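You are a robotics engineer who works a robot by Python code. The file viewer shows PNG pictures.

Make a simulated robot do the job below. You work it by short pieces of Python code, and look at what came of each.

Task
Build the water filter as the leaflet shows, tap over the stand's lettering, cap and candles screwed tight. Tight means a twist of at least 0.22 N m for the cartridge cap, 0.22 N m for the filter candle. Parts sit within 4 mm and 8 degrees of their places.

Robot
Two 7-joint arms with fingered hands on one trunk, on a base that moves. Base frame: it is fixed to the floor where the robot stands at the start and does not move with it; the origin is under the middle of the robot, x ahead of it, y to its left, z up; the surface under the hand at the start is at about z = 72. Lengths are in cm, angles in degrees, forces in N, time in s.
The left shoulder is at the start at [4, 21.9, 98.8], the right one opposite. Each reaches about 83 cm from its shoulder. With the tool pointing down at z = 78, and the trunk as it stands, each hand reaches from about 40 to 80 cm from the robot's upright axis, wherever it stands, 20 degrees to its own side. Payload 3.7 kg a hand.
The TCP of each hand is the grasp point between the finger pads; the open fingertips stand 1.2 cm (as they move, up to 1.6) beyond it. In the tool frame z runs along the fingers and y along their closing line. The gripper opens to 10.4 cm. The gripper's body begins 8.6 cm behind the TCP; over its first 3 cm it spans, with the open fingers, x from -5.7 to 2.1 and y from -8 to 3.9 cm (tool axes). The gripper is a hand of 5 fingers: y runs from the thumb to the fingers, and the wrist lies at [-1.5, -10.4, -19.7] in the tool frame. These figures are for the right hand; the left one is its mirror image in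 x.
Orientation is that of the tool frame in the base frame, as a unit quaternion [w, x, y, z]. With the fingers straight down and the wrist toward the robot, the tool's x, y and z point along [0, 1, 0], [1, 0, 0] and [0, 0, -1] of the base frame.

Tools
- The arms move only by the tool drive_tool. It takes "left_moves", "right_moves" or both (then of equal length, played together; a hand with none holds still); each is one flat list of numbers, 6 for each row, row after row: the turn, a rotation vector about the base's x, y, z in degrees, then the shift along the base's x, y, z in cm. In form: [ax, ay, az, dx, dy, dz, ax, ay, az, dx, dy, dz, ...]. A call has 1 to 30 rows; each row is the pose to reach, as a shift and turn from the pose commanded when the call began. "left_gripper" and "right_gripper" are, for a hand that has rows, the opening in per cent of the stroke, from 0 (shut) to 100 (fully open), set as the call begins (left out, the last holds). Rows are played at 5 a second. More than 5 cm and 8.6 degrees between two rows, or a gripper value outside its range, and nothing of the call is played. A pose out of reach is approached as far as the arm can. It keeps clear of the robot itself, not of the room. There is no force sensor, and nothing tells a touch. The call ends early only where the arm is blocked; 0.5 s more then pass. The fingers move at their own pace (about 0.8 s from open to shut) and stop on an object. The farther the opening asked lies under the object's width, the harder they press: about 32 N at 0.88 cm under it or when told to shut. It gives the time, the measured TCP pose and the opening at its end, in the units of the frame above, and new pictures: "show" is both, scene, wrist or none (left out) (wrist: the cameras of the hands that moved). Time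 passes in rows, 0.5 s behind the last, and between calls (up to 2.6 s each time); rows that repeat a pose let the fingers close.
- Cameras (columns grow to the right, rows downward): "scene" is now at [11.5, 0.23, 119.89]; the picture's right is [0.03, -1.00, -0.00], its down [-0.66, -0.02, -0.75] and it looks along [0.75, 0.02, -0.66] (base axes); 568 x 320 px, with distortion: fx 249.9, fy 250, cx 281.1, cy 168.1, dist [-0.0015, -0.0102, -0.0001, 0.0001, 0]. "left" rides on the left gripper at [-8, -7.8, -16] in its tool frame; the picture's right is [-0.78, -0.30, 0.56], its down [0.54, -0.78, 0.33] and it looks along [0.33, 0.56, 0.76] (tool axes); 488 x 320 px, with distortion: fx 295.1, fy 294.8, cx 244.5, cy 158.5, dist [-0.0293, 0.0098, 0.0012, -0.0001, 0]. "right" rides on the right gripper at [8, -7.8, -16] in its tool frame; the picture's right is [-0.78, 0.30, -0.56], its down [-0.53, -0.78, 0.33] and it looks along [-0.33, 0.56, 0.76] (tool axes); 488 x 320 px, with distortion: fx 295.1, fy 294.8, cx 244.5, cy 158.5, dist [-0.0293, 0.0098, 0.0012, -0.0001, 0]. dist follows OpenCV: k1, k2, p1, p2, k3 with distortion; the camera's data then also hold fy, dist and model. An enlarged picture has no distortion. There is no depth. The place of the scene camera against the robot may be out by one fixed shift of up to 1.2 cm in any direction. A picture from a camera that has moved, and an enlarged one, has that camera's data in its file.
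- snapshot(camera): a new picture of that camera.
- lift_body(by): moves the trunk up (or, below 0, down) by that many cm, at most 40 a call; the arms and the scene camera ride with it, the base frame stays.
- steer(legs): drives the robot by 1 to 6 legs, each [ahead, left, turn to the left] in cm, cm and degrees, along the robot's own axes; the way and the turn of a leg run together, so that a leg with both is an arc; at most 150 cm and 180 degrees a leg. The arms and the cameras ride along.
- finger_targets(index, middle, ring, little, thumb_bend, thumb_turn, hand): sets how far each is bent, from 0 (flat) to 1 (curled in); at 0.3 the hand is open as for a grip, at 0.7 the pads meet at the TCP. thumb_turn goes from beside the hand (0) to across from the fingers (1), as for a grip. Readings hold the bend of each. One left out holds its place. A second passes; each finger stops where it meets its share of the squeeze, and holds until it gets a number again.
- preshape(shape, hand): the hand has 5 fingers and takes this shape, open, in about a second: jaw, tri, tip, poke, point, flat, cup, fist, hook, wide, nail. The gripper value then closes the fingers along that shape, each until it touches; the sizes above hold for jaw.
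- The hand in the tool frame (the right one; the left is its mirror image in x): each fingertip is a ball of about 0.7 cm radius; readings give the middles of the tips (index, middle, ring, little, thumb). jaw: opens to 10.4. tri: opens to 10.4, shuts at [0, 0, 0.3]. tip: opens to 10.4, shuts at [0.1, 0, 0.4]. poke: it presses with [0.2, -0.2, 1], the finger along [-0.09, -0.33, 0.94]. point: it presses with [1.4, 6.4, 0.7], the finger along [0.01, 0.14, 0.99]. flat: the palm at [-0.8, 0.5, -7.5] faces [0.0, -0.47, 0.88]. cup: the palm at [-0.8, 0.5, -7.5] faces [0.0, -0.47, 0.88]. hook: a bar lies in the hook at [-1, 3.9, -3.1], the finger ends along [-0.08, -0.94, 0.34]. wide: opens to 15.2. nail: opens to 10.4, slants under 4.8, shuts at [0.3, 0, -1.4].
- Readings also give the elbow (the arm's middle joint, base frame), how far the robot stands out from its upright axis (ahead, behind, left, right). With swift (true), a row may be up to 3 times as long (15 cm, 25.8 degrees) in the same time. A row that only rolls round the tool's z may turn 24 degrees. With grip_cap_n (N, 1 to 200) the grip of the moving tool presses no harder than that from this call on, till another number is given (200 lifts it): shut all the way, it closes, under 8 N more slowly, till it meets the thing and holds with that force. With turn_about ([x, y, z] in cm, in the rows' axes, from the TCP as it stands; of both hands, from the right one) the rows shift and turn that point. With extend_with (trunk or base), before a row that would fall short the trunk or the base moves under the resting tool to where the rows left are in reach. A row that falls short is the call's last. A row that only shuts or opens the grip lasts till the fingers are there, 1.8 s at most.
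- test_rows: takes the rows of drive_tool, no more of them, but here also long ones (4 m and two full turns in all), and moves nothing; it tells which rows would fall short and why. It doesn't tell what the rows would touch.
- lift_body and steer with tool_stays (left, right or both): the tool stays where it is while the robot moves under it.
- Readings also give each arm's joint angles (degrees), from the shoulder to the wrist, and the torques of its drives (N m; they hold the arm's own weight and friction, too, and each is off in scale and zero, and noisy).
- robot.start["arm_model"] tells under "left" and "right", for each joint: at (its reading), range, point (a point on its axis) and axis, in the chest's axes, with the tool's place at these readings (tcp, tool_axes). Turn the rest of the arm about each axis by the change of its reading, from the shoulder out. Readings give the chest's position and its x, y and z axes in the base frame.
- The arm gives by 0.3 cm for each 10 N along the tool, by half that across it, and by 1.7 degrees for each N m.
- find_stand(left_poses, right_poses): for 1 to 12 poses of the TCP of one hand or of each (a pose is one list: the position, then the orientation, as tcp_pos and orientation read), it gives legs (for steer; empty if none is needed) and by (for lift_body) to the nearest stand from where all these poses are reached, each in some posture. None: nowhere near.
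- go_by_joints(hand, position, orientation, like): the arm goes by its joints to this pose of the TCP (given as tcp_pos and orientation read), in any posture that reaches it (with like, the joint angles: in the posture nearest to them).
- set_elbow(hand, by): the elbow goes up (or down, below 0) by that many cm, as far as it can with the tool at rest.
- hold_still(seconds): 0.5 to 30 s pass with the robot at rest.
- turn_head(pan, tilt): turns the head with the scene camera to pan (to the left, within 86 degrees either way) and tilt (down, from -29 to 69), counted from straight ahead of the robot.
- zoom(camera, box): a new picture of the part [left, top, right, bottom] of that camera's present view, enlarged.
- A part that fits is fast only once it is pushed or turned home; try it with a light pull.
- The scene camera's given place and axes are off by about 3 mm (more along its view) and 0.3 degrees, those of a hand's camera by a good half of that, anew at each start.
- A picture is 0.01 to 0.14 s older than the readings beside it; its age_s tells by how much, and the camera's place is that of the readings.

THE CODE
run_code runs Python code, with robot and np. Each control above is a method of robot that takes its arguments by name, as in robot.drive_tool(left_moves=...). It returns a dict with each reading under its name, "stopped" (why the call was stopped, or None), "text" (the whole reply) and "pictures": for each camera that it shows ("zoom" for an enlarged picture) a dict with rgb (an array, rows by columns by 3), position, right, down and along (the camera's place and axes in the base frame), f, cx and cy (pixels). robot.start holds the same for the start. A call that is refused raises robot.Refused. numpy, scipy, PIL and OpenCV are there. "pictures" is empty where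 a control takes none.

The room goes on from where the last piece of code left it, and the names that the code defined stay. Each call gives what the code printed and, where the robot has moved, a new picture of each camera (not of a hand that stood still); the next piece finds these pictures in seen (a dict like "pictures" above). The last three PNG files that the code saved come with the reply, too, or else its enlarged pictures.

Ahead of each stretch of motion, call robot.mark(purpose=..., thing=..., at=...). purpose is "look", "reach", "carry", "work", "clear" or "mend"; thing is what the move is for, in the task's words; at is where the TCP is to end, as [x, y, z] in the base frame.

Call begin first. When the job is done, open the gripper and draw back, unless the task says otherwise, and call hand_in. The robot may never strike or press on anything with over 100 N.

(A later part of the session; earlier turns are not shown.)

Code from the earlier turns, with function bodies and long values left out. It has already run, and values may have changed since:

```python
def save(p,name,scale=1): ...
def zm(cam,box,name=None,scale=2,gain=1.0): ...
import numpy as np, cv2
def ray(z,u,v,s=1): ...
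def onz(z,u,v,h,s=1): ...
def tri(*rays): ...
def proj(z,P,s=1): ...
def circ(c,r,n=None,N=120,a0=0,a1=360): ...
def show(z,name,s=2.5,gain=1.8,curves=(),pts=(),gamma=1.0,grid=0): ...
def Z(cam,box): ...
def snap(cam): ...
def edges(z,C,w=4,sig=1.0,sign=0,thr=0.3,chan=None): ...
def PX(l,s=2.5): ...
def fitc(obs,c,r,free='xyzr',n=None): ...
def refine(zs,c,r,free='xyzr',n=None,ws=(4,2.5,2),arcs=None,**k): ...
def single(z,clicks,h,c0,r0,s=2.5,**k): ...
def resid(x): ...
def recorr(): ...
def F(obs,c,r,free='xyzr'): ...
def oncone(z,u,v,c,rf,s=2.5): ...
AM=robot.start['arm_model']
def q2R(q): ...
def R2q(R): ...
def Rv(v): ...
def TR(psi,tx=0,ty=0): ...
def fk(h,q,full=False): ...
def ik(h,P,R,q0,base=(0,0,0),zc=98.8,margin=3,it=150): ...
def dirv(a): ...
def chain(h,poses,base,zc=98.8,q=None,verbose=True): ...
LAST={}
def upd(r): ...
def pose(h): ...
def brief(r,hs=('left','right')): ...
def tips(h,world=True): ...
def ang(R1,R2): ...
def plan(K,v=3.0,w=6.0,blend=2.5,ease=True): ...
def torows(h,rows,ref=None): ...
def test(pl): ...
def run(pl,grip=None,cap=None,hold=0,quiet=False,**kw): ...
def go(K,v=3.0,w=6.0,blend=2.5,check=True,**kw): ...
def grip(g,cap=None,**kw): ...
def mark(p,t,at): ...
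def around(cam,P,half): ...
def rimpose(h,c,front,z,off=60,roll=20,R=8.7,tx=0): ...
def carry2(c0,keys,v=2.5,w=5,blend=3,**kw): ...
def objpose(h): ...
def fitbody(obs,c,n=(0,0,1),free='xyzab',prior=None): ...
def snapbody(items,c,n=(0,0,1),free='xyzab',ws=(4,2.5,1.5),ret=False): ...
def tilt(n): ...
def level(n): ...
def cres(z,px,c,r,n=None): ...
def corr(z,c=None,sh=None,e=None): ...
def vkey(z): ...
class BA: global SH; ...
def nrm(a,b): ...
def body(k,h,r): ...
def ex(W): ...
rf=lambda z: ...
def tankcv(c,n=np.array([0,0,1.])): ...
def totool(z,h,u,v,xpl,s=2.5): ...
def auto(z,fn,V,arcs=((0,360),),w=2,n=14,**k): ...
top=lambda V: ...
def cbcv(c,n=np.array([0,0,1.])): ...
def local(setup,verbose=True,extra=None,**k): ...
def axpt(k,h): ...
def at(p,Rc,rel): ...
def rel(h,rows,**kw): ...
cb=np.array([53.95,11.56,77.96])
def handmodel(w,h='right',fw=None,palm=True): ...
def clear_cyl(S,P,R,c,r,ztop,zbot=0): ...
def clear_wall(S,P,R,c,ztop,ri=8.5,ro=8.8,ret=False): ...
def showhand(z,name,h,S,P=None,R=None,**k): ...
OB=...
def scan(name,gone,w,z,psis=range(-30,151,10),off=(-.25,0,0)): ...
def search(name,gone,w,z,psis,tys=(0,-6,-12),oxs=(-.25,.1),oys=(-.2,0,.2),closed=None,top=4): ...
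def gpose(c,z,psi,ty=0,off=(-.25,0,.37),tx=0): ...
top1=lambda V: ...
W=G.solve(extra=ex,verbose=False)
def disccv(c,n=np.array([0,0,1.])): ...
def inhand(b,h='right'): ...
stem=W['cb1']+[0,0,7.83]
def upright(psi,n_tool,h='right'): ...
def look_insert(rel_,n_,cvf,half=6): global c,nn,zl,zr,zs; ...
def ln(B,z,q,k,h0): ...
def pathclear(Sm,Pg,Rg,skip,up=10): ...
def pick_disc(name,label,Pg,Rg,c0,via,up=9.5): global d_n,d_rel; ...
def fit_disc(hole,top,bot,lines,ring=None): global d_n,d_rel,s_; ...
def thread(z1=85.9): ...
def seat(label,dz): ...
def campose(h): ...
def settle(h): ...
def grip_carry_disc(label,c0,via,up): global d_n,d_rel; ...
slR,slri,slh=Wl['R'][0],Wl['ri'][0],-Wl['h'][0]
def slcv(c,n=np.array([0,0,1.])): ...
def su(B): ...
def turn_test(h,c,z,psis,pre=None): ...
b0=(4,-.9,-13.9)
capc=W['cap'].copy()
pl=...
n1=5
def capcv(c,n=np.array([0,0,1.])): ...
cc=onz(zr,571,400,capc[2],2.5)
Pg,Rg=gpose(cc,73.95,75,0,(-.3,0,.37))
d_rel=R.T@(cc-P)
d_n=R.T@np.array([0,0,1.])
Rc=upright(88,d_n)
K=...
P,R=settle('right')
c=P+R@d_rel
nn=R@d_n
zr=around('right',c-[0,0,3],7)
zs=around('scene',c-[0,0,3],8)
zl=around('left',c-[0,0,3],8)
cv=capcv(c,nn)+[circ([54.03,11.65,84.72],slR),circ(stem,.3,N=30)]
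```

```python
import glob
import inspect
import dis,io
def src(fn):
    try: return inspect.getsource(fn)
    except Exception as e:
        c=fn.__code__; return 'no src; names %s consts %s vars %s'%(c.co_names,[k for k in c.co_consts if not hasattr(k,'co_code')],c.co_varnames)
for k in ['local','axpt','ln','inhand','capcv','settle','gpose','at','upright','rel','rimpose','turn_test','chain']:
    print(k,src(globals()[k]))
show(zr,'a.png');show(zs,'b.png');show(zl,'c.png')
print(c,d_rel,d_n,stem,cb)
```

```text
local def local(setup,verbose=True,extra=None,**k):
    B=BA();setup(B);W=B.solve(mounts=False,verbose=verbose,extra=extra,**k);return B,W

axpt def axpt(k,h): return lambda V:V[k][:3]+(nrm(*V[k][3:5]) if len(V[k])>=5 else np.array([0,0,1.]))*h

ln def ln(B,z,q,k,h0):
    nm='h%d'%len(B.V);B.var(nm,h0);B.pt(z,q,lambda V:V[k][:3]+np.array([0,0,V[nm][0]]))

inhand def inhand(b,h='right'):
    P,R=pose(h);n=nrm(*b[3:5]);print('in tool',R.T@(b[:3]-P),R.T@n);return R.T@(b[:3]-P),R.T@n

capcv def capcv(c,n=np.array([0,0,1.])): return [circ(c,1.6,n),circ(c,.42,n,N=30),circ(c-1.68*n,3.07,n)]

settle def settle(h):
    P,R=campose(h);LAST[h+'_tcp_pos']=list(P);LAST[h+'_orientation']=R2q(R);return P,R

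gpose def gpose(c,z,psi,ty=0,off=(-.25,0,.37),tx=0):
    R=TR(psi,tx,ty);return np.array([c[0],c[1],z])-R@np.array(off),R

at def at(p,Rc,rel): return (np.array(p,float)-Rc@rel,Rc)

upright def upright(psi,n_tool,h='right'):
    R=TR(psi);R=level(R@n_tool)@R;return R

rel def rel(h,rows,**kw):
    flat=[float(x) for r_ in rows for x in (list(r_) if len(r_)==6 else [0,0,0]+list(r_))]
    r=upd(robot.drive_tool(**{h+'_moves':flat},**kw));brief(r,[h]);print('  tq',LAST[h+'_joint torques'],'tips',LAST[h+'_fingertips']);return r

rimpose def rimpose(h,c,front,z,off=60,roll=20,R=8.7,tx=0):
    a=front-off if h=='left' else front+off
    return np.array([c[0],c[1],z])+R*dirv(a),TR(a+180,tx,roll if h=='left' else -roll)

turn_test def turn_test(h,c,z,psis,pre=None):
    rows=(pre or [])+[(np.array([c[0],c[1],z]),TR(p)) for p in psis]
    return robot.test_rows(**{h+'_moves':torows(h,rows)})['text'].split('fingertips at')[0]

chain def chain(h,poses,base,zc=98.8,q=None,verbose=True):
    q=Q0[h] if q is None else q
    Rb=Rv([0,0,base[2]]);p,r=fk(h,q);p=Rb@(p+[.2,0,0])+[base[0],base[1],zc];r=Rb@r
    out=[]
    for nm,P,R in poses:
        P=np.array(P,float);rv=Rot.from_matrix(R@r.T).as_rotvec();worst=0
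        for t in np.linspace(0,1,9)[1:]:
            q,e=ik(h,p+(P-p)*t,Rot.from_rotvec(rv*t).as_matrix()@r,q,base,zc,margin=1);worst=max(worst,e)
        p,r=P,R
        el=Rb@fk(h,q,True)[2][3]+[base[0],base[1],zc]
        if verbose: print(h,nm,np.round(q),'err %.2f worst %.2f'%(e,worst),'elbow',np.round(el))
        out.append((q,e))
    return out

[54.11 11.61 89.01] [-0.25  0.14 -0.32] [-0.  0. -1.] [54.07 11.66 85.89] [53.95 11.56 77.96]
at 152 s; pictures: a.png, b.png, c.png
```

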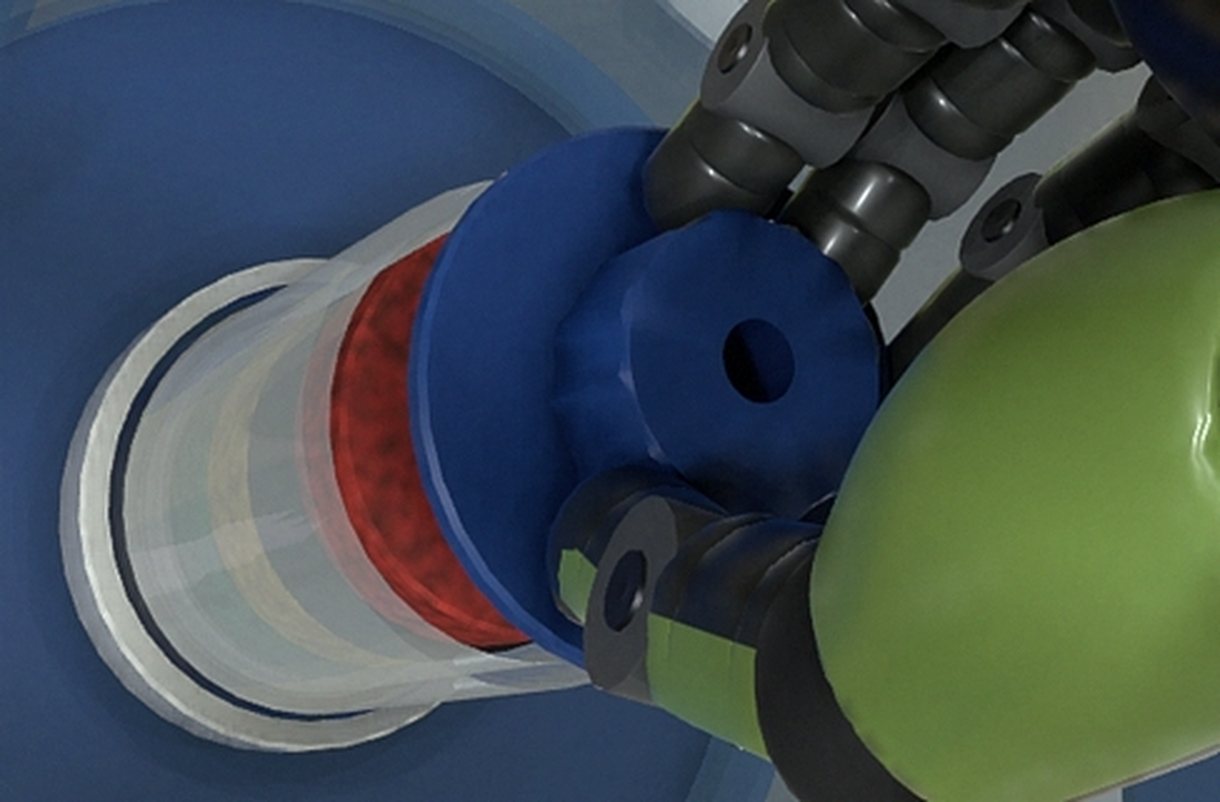

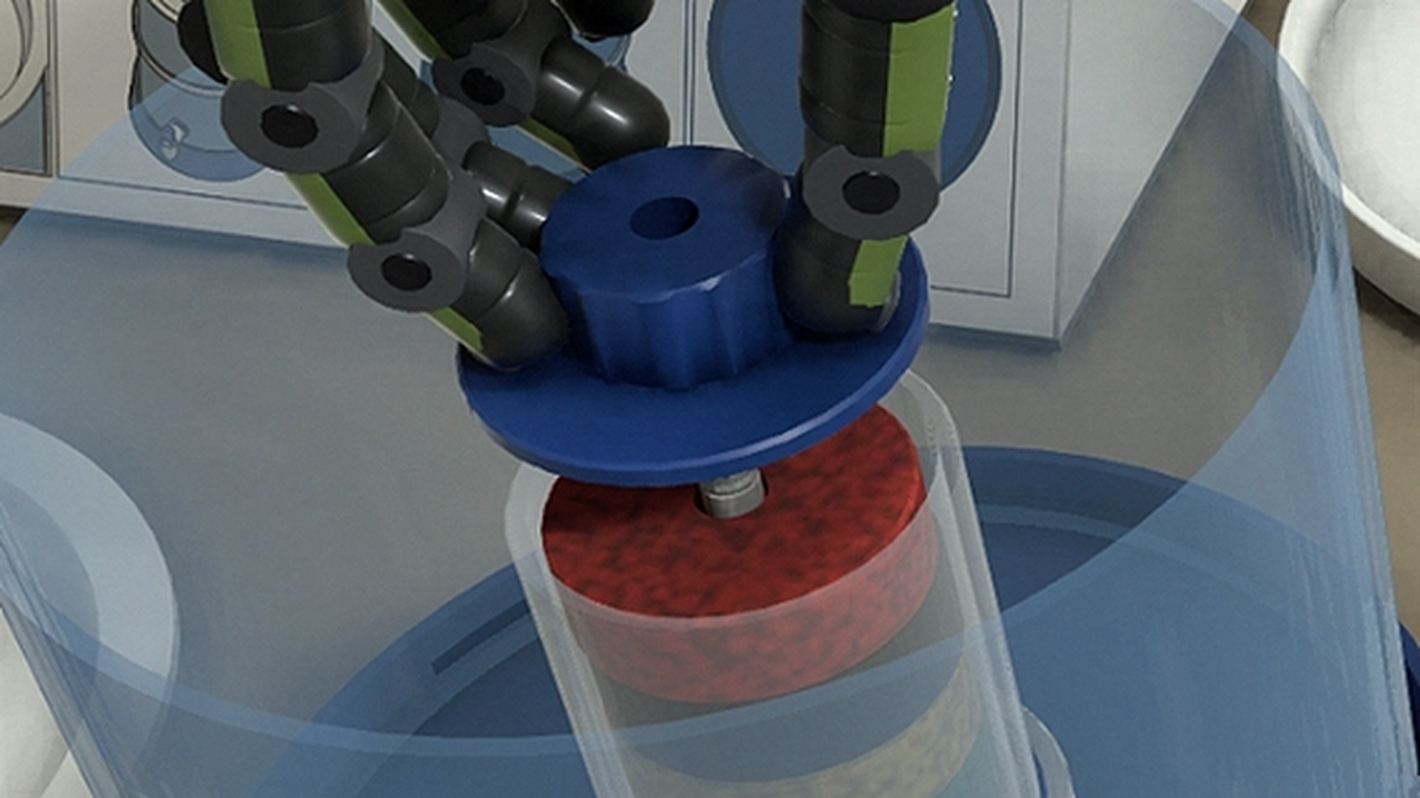

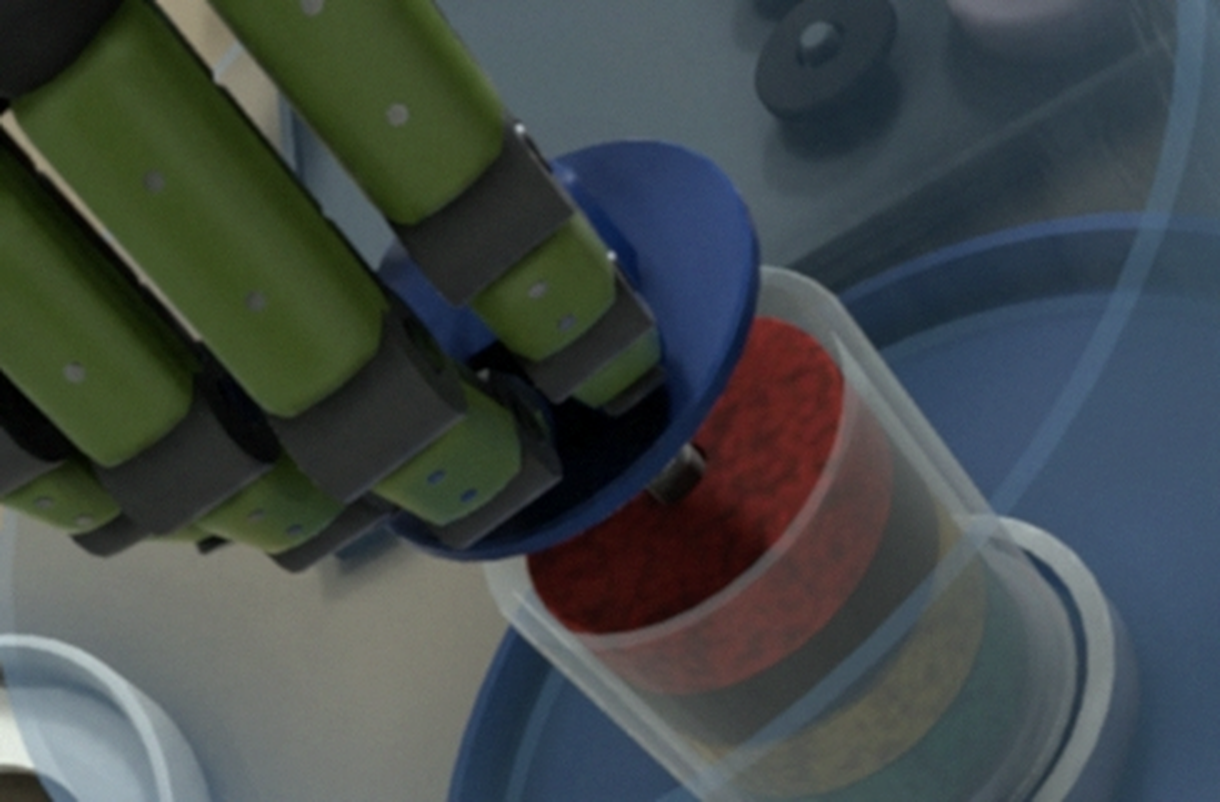

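```python
def su(B):
    B.var('cap',[54.11,11.61,89.01,0,0],[1,1,1,5,5]);B.var('rf',3.07,.05);B.var('hb',-1.95,.05);B.var('ht',-1.7,.05)
    B.pt(zr,(759,360),axpt('cap',0));B.pt(zs,(665,218),axpt('cap',0))
    B.ci(zr,[(410,380),(425,290),(445,240),(420,465),(450,530),(500,610),(560,657)],body('cap','hb','rf'),name='zr low')
    B.ci(zr,[(560,146),(600,132),(640,127)],body('cap','ht','rf'),name='zr top')
    B.ci(zs,[(462,395),(490,436),(520,460),(580,480),(640,486),(720,478),(800,450),(860,412),(900,375),(926,322)],body('cap','hb','rf'),name='zs low')
    B.ci(zl,[(759,280),(748,335),(720,400),(680,452),(620,510),(550,547),(480,560),(430,553)],body('cap','hb','rf'),name='zl low')
    B.ci(zl,[(570,153),(610,142),(650,141),(700,153)],body('cap','ht','rf'),name='zl top')
    B.var('st',[54.06,11.65,84.7],[.2,.2,.1]);B.var('ri',2.62,.2)
    ln(B,zs,(733,497),'st',0);ln(B,zl,(677,475),'st',0)
    B.ci(zs,[(543,530),(560,578),(610,609),(680,618),(760,606),(840,572),(900,527)],body('st',0,'ri'),name='sl zs')
    B.ci(zl,[(535,590),(570,627),(620,633),(690,610),(760,556),(815,483),(842,410)],body('st',0,'ri'),name='sl zl')
    B.ci(zr,[(360,300),(338,360),(331,430),(345,500),(380,570),(420,617),(470,645)],body('st',0,'ri'),name='sl zr')
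B,Wl=local(su)
b=Wl['cap'];n=nrm(*b[3:])
print('cap bottom',b[:3]+n*Wl['hb'])
for z,nm in((zr,'a'),(zs,'b'),(zl,'c')):
    show(B.view(z),nm+'.png',curves=capcv(b[:3],n)+[circ(b[:3]+n*Wl['hb'],Wl['rf'][0],n),circ(Wl['st'],Wl['ri'][0])])
print(settle('right')); print(inhand(b))
```

```text
cost 52.1 n 91
  cap [54.2  11.54 89.1  -0.42  0.56] +- [0.05 0.04 0.05 0.6  0.35]
  rf [3.01] +- [0.01]
  hb [-1.94] +- [0.03]
  ht [-1.66] +- [0.03]
  st [54.   11.56 84.65] +- [0.05 0.04 0.06]
  ri [2.69] +- [0.02]
  h6 [-0.28] +- [0.04]
  h7 [-0.39] +- [0.04]
  worst [('scene', 'sl zs', 2.0), ('left', 'sl zl', 1.9), ('right', 'zr low', 1.1), ('scene', '<function ln.<', 1.0), ('left', '<function ln.<', 1.0)]
cap bottom [54.22 11.52 87.15]
(array([53.85, 11.48, 88.69]), array([[-1.  ,  0.04, -0.01],
       [ 0.04,  1.  ,  0.  ],
       [ 0.01,  0.  , -1.  ]]))
in tool [-0.34  0.07 -0.41] [ 0.01  0.01 -1.  ]
(array([-0.34,  0.07, -0.41]), array([ 0.01,  0.01, -1.  ]))
at 152 s; pictures: a.png, b.png, c.png
```

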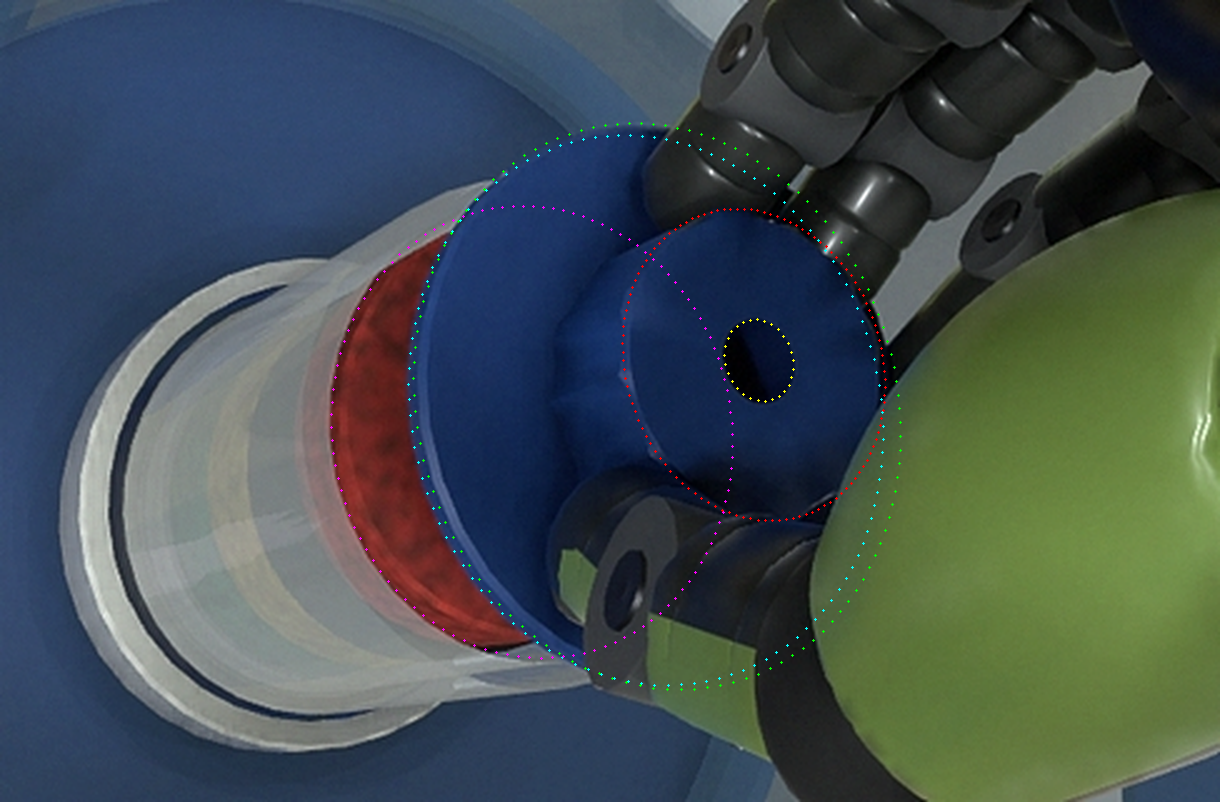

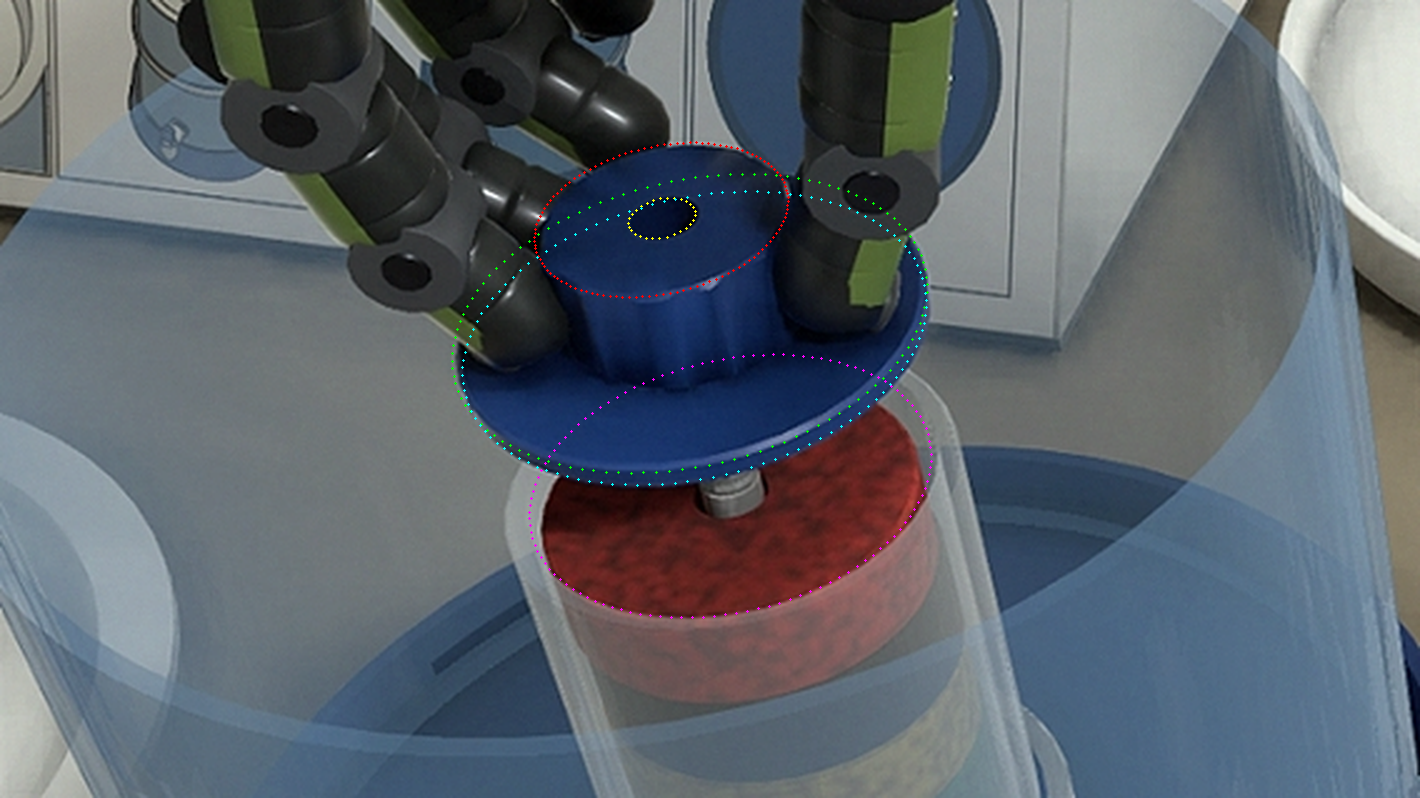

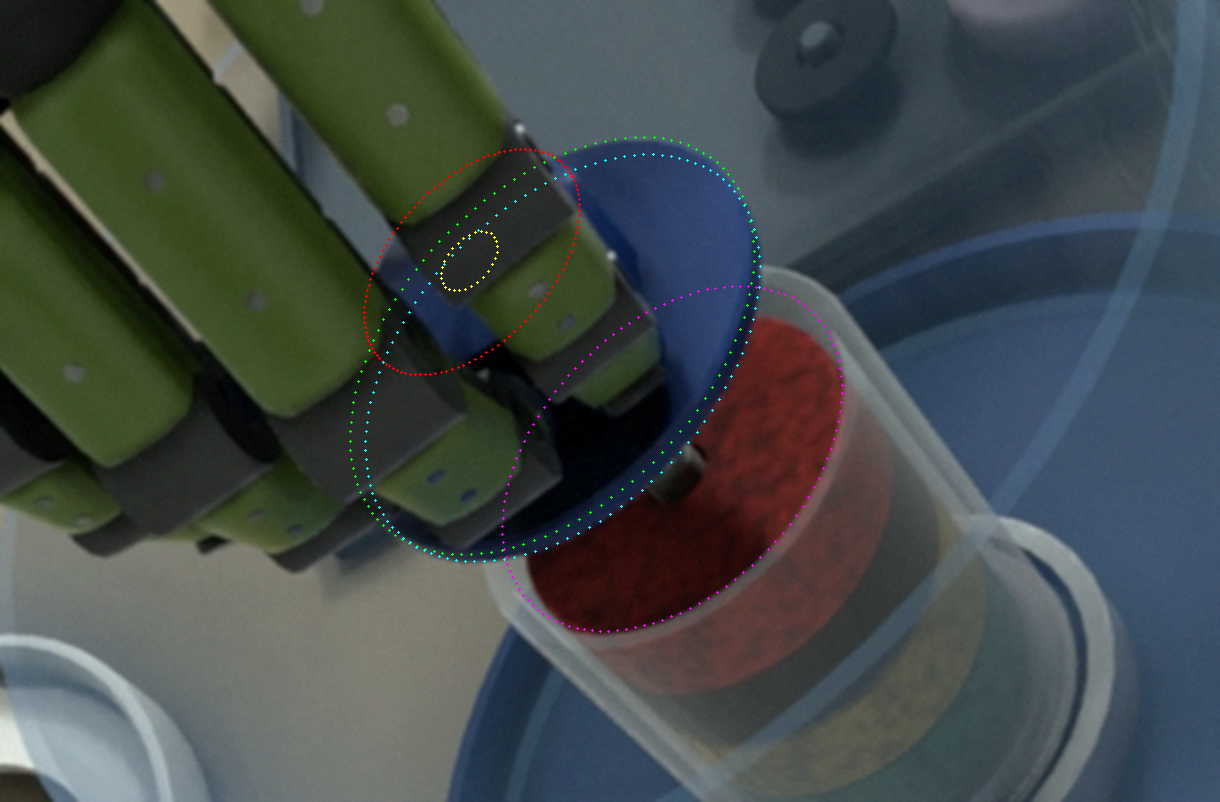

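```python
d_rel,d_n=inhand(b)
SC=np.array([54.04,11.62,0])
P,R=pose('right');Rn=level(n)@R
print(LAST['right_joint torques'])
tgt=lambda z:at(SC+[0,0,z],Rn,d_rel)
mark('carry','cartridge cap',tgt(87.1)[0])
r=go({'right':[tgt(88.4),tgt(87.1)]},v=[.5,.45],w=3,blend=1.5)
print(LAST['right_joint torques'],tgt(87.1)[0],settle('right')[0])
P,R=pose('right');c=P+R@d_rel;print(c)
zr=around('right',c-[0,0,2],6);zs=around('scene',c-[0,0,2],7);zl=around('left',c-[0,0,2],7)
for z,nm in((zr,'a'),(zs,'b'),(zl,'c')): show(z,nm+'.png',curves=capcv(c,R@d_n))
```

```text
in tool [-0.34  0.07 -0.41] [ 0.01  0.01 -1.  ]
[15.78, 1.88, 5.07, -0.36, 0.5, 0.71, 0.03]
t 153.7 stopped None base [3.87, -0.94, -13.9] chest [4.18, -0.71, 98.82]
  right [53.7  11.56 86.62] z [-0.    0.01 -1.  ] psi 87.6 w 2.4 bend [0.61, 0.61, 0.66, 0.66, 0.6, 1.0] q [97.6, -16.4, -85.5, 45.3, 118.3, -68.0, -42.7]
[15.69, 1.29, 5.28, -0.14, 0.44, 0.65, 0.0] [53.69 11.56 86.7 ] [53.75 11.4  86.69]
[54.09 11.45 87.09]
at 154 s; pictures: scene, right, a.png, b.png, c.png
```

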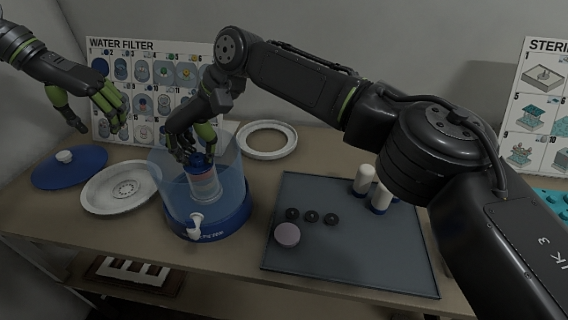

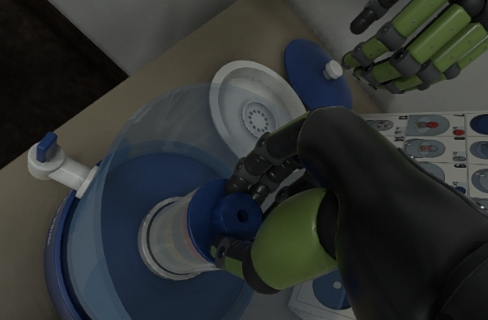

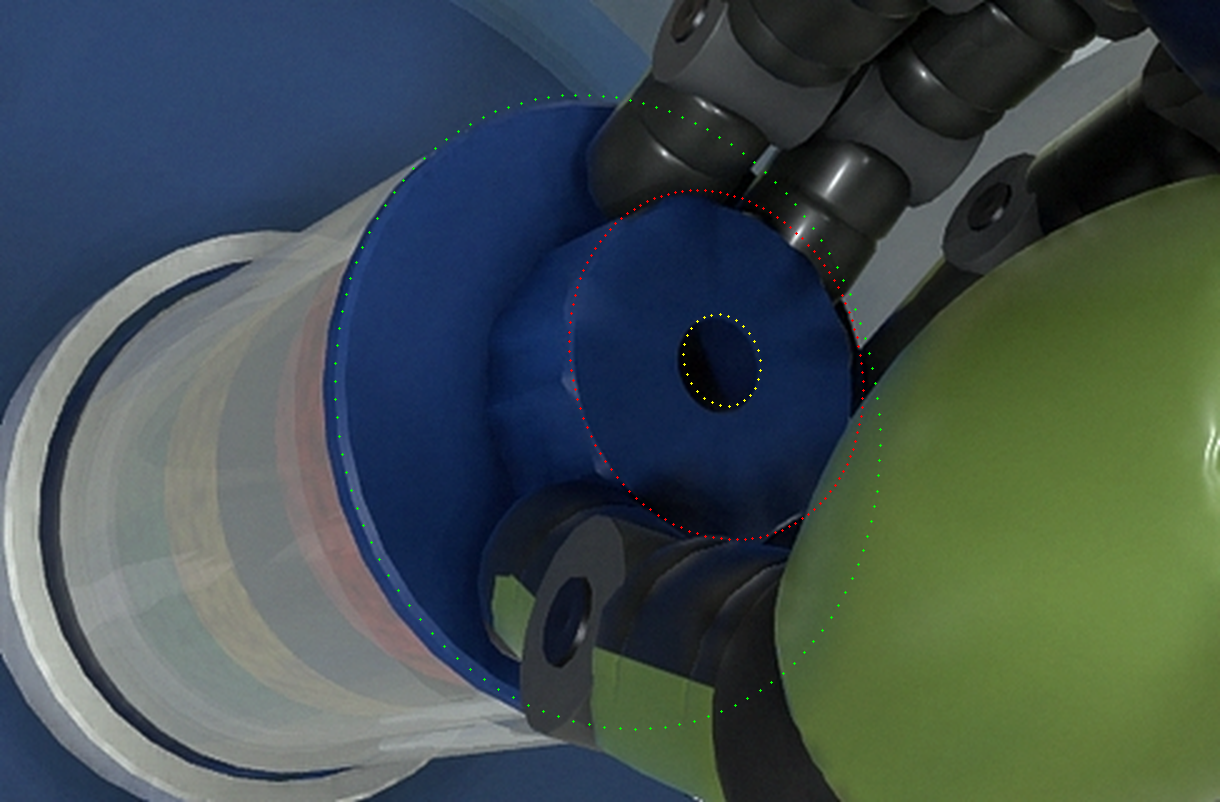

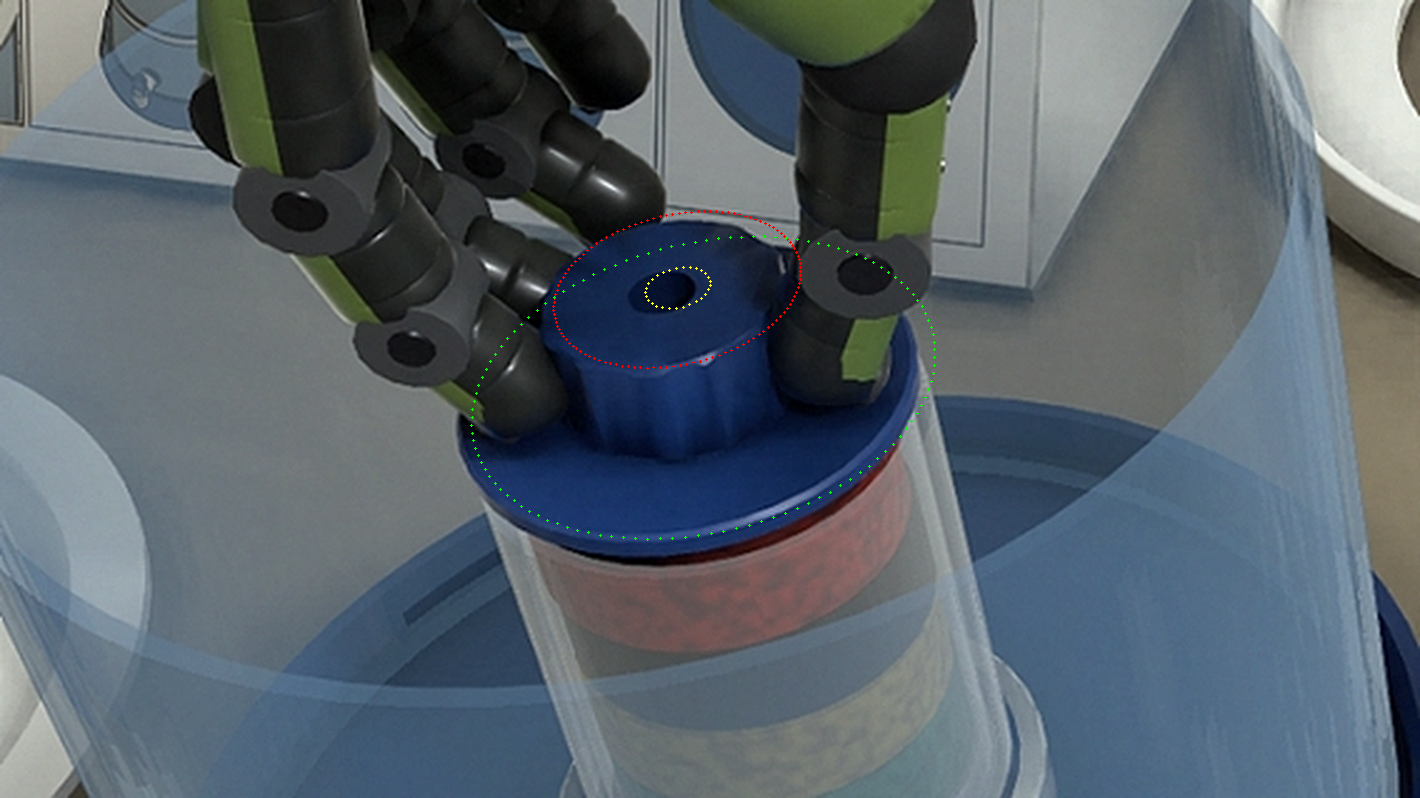

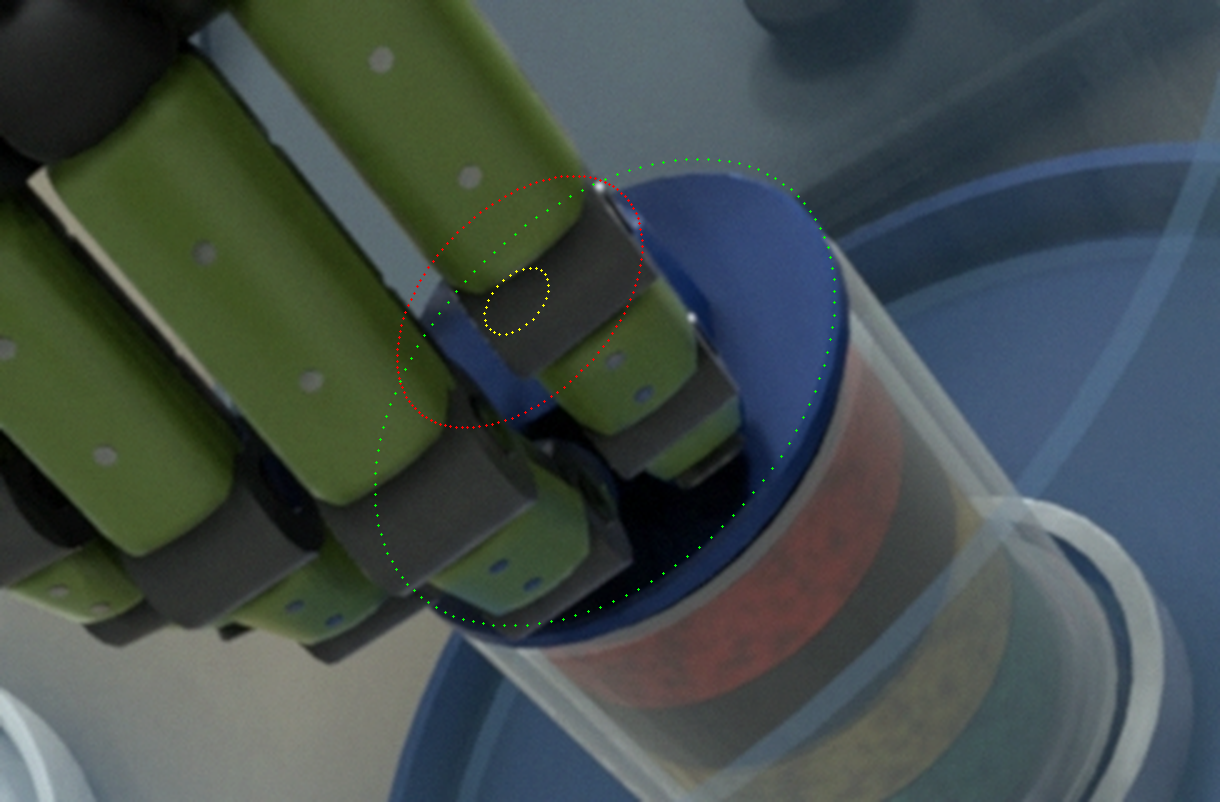

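```python
upd(r)
mark('work','cartridge cap',pose('right')[0]+[0,0,-.45])
r=rel('right',[(0,0,-.2),(0,0,-.4),(0,0,-.45)])
P,R=pose('right');c=P+R@d_rel;print(c)
zr=around('right',c-[0,0,2],6);zs=around('scene',c-[0,0,2],7);zl=around('left',c-[0,0,2],7)
for z,nm in((zr,'a'),(zs,'b'),(zl,'c')): show(z,nm+'.png',curves=capcv(c,R@d_n))
```

```text
t 154.5 stopped None base [3.87, -0.94, -13.9] chest [4.06, -0.67, 98.81]
  right [53.68 11.54 86.59] z [-0.    0.01 -1.  ] psi 87.6 w 2.34 bend [0.62, 0.61, 0.66, 0.66, 0.6, 1.0] q [97.9, -16.5, -86.7, 45.0, 119.7, -67.4, -43.2]
  tq [12.88, 0.22, 2.89, -0.57, -0.09, 0.21, -0.17] tips [[0.7, 1.79, 0.43], [-1.18, 1.93, 0.35], [-2.85, 1.3, -0.05], [-4.17, 1.54, -1.15], [0.02, -1.94, 0.33]]
[54.03 11.6  87.  ]
at 155 s; pictures: scene, a.png, b.png, c.png
```

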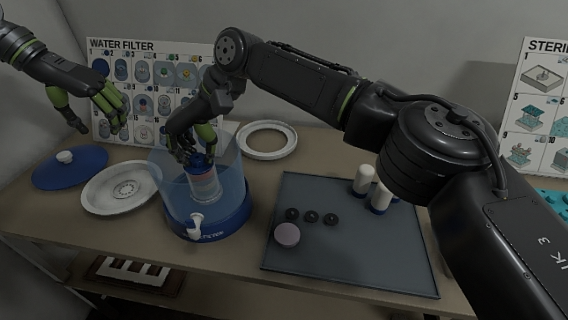

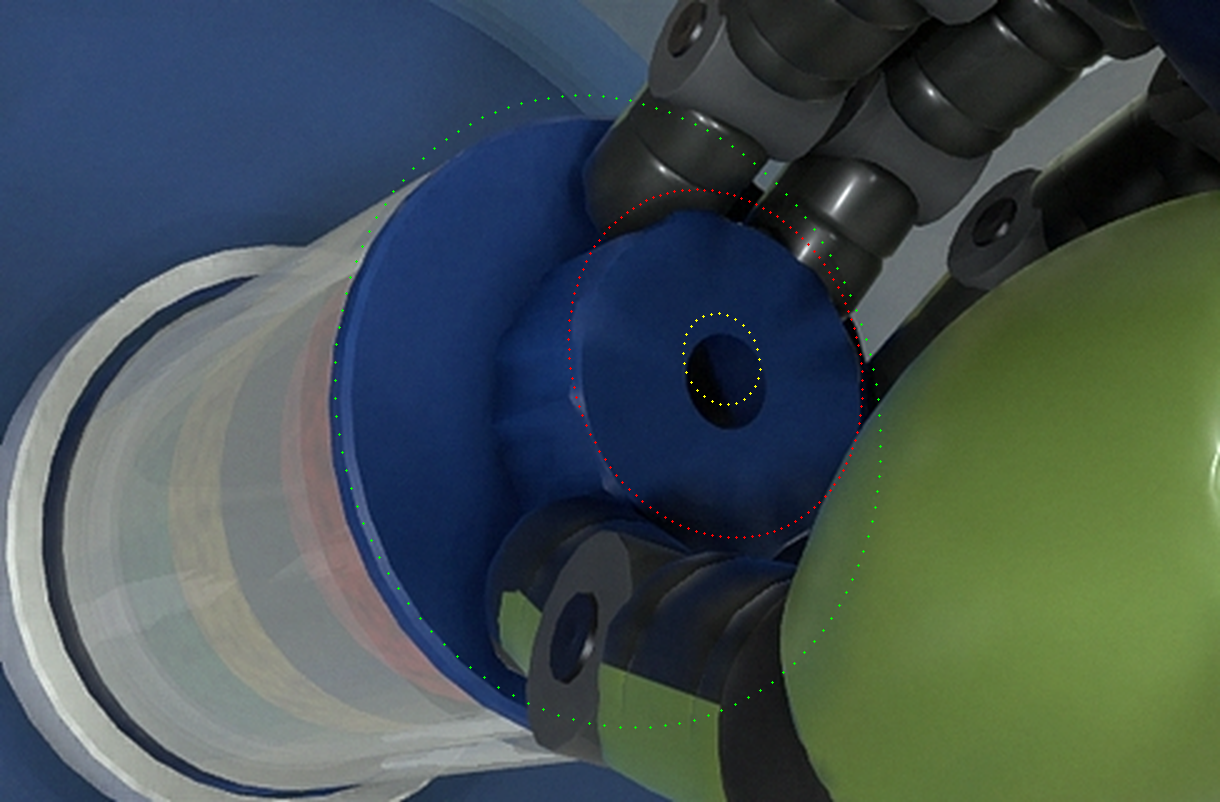

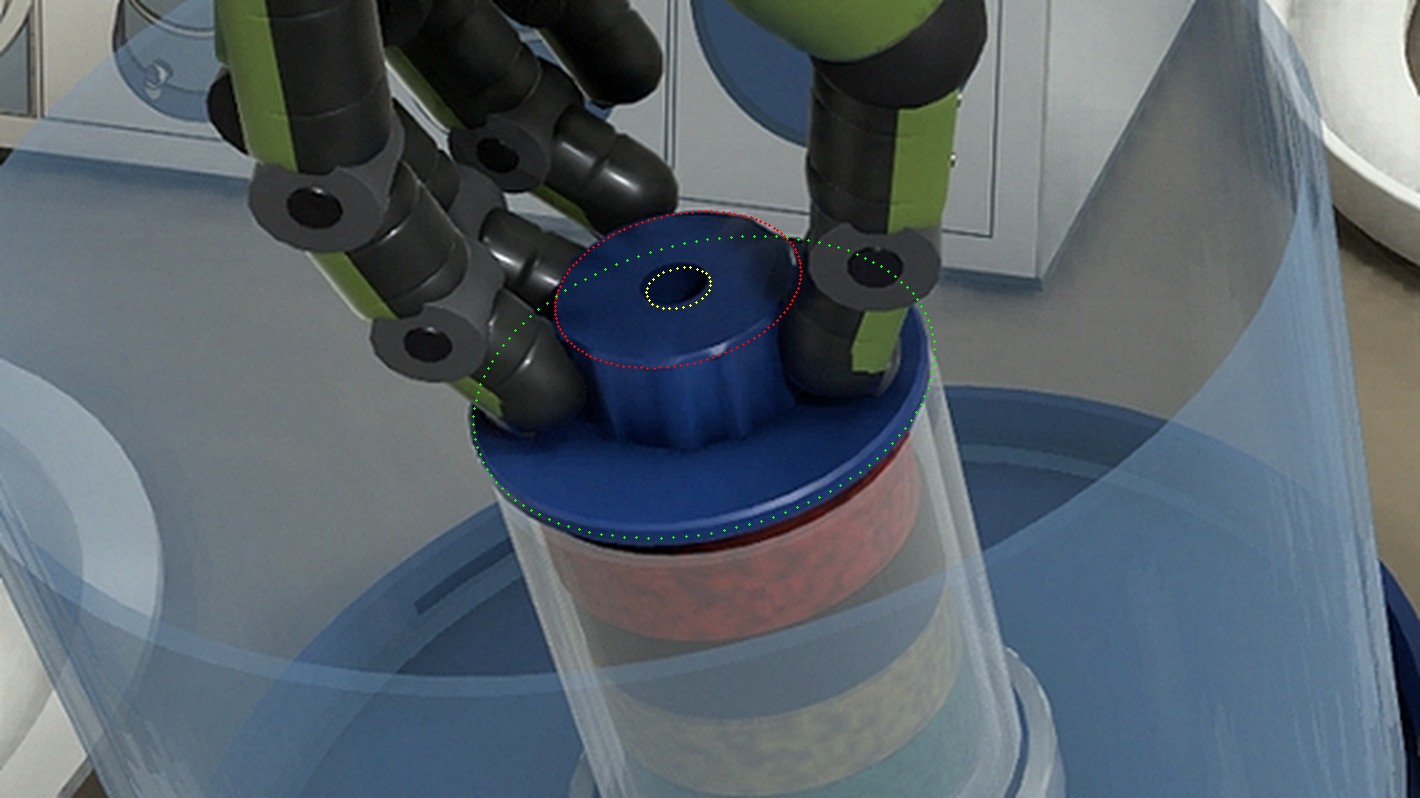

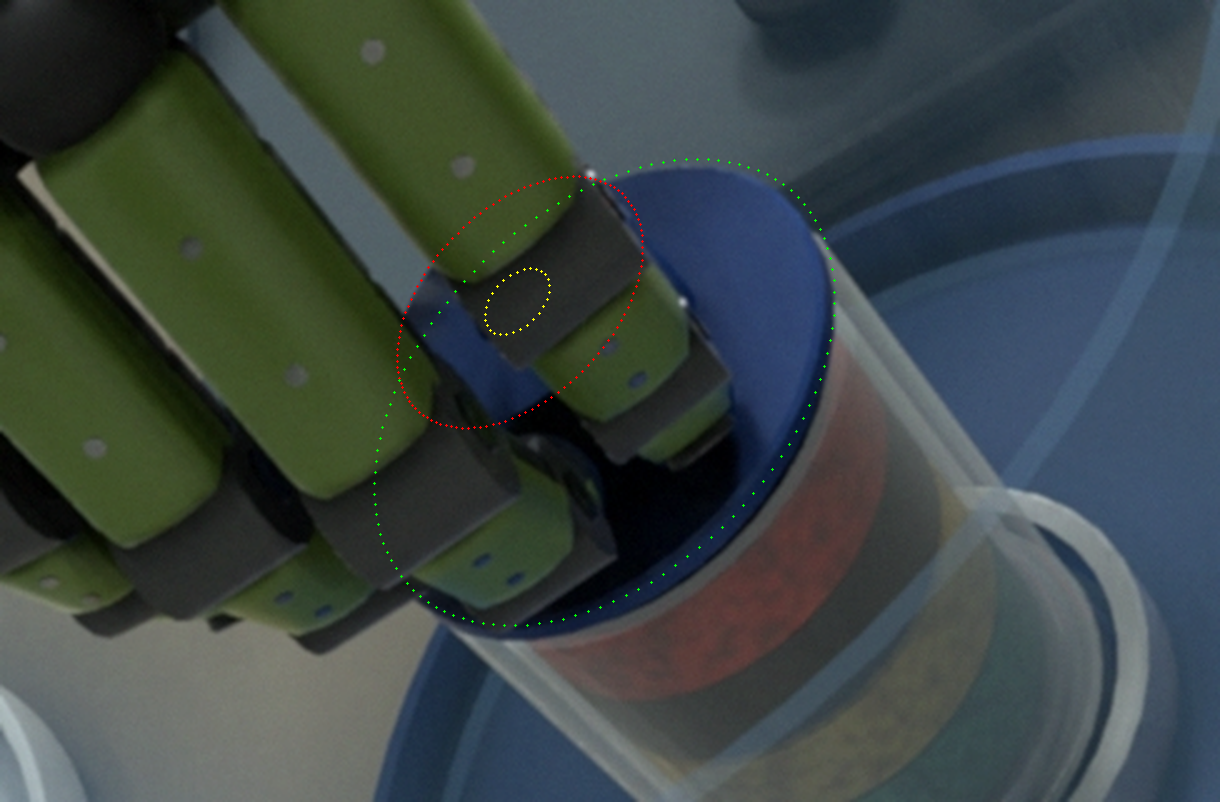

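```python
def psiof(h):
    R=pose(h)[1];return float(np.degrees(np.arctan2(R[1,1],R[0,1])))
def about(h,c,a,dz=0,ref=None):
    P,R=pose(h) if ref is None else ref;Q=Rv([0,0,a]);c=np.array([c[0],c[1],P[2]])
    return c+Q@(P-c)+[0,0,dz],Q@R
SC=np.array([54.03,11.61,0])
for sgn in(-1,1):
    rows=[about('right',SC,sgn*a) for a in np.arange(5,141,5)]
    print(robot.test_rows(right_moves=torows('right',rows))['text'][:700]);print()
print(AM['right']['range'])
```

```text
right hand would fall short: row 20, 21, 22, 23, 24, 25, 26, 27, 28 (row 20: joint 2 at its end (1 is at the shoulder); short by 0.1 cm and 4.0 degrees; no clear posture reaches the last pose from here; it does with the base 0.0 cm ahead and 10.0 to the left; it does with the tool turned by [30.0, -4.0, 0.0] degrees about the base axes; with extend_with the robot looks for a place from which the rows are in reach)
right fingertips at the last pose, as now bent (base frame): [[55.9, 10.9, 85.9], [54.6, 9.7, 85.9], [52.9, 9.1, 86.3], [51.9, 8.1, 87.5], [53.0, 13.5, 85.9]]

right hand would fall short: row 3, 4, 5, 6, 7, 8, 9, 10, 11, 12, 13, 14, 15, 16, 17, 18, 19, 20, 21, 22, 23, 24, 25, 26, 27, 28 (row 3: joint 2 at its end (1 is at the shoulder); short by 0.1 cm and 3.0 degrees; no clear posture reaches the last pose from here; it does with the base 14.1 cm ahead and 14.1 to the left; with extend_with the robot looks for a place from which the rows are in reach)
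right fingertips at the last pose, as now bent (base frame): [[53.7, 9.6, 85.9], [52.3, 10.8, 85.9], [51.4, 12.4, 86.3], [50.2, 13.2, 87.5], [55.7, 12.9, 85.9]]

[[-66.0, 170.0], [-23.0, 147.0], [-147.0, 147.0], [2.0, 144.0], [-164.0, 164.0], [-115.0, 115.0], [-172.0, 172.0]]
at 155 s; pictures: scene
```

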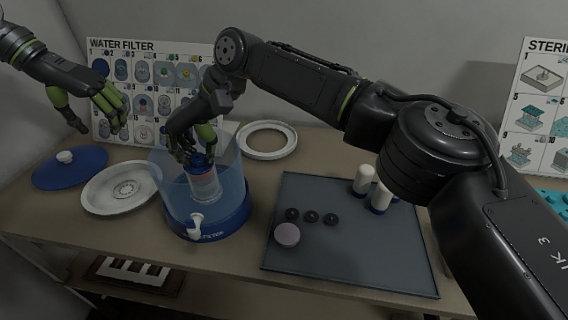

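```python
def arc(h,c,a,dz=0,step=7.5,ref=None,ease=True):
    n=int(np.ceil(abs(a)/step))+(2 if ease else 0)
    w=np.ones(n)
    if ease: w[0]=w[-1]=.35;w[1]=w[-2]=.75
    s=np.cumsum(w)/w.sum()
    return [about(h,c,a*t,dz*t,ref) for t in s]
def tq(h): return LAST[h+'_joint torques']
def look3(c,half=(6,7,7),cv=None):
    global zr,zs,zl
    zr=around('right',c,half[0]);zs=around('scene',c,half[1]);zl=around('left',c,half[2])
    for z,nm in((zr,'a'),(zs,'b'),(zl,'c')): show(z,nm+'.png',curves=cv or [])
ZS1=zs;ZL1=zl
rows=arc('right',SC,-90,-.07)
mark('work','cartridge cap',rows[-1][0])
r=run({'right':rows});print(tq('right'),LAST['right_fingertips'])
P,R=pose('right');c=P+R@d_rel;print(c)
look3(np.array([54.03,11.6,85.]),cv=capcv(c,R@d_n))
```

```text
t 157.6 stopped None base [3.87, -0.94, -13.9] chest [4.09, -0.64, 98.54]
  right [54.   12.02 86.61] z [ 0.01  0.01 -1.  ] psi -1.8 w 2.33 bend [0.62, 0.61, 0.67, 0.67, 0.59, 1.0] q [104.6, -21.0, -91.1, 66.3, 68.3, -80.1, 78.5]
[10.2, 1.31, 3.66, -1.25, -0.11, -0.04, -0.03] [[0.53, 1.8, 0.41], [-1.18, 1.93, 0.35], [-2.8, 1.2, 0.01], [-4.24, 1.33, -1.25], [0.09, -2.04, 0.15]]
[54.06 11.67 87.01]
at 158 s; pictures: scene, right, a.png, b.png, c.png
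```

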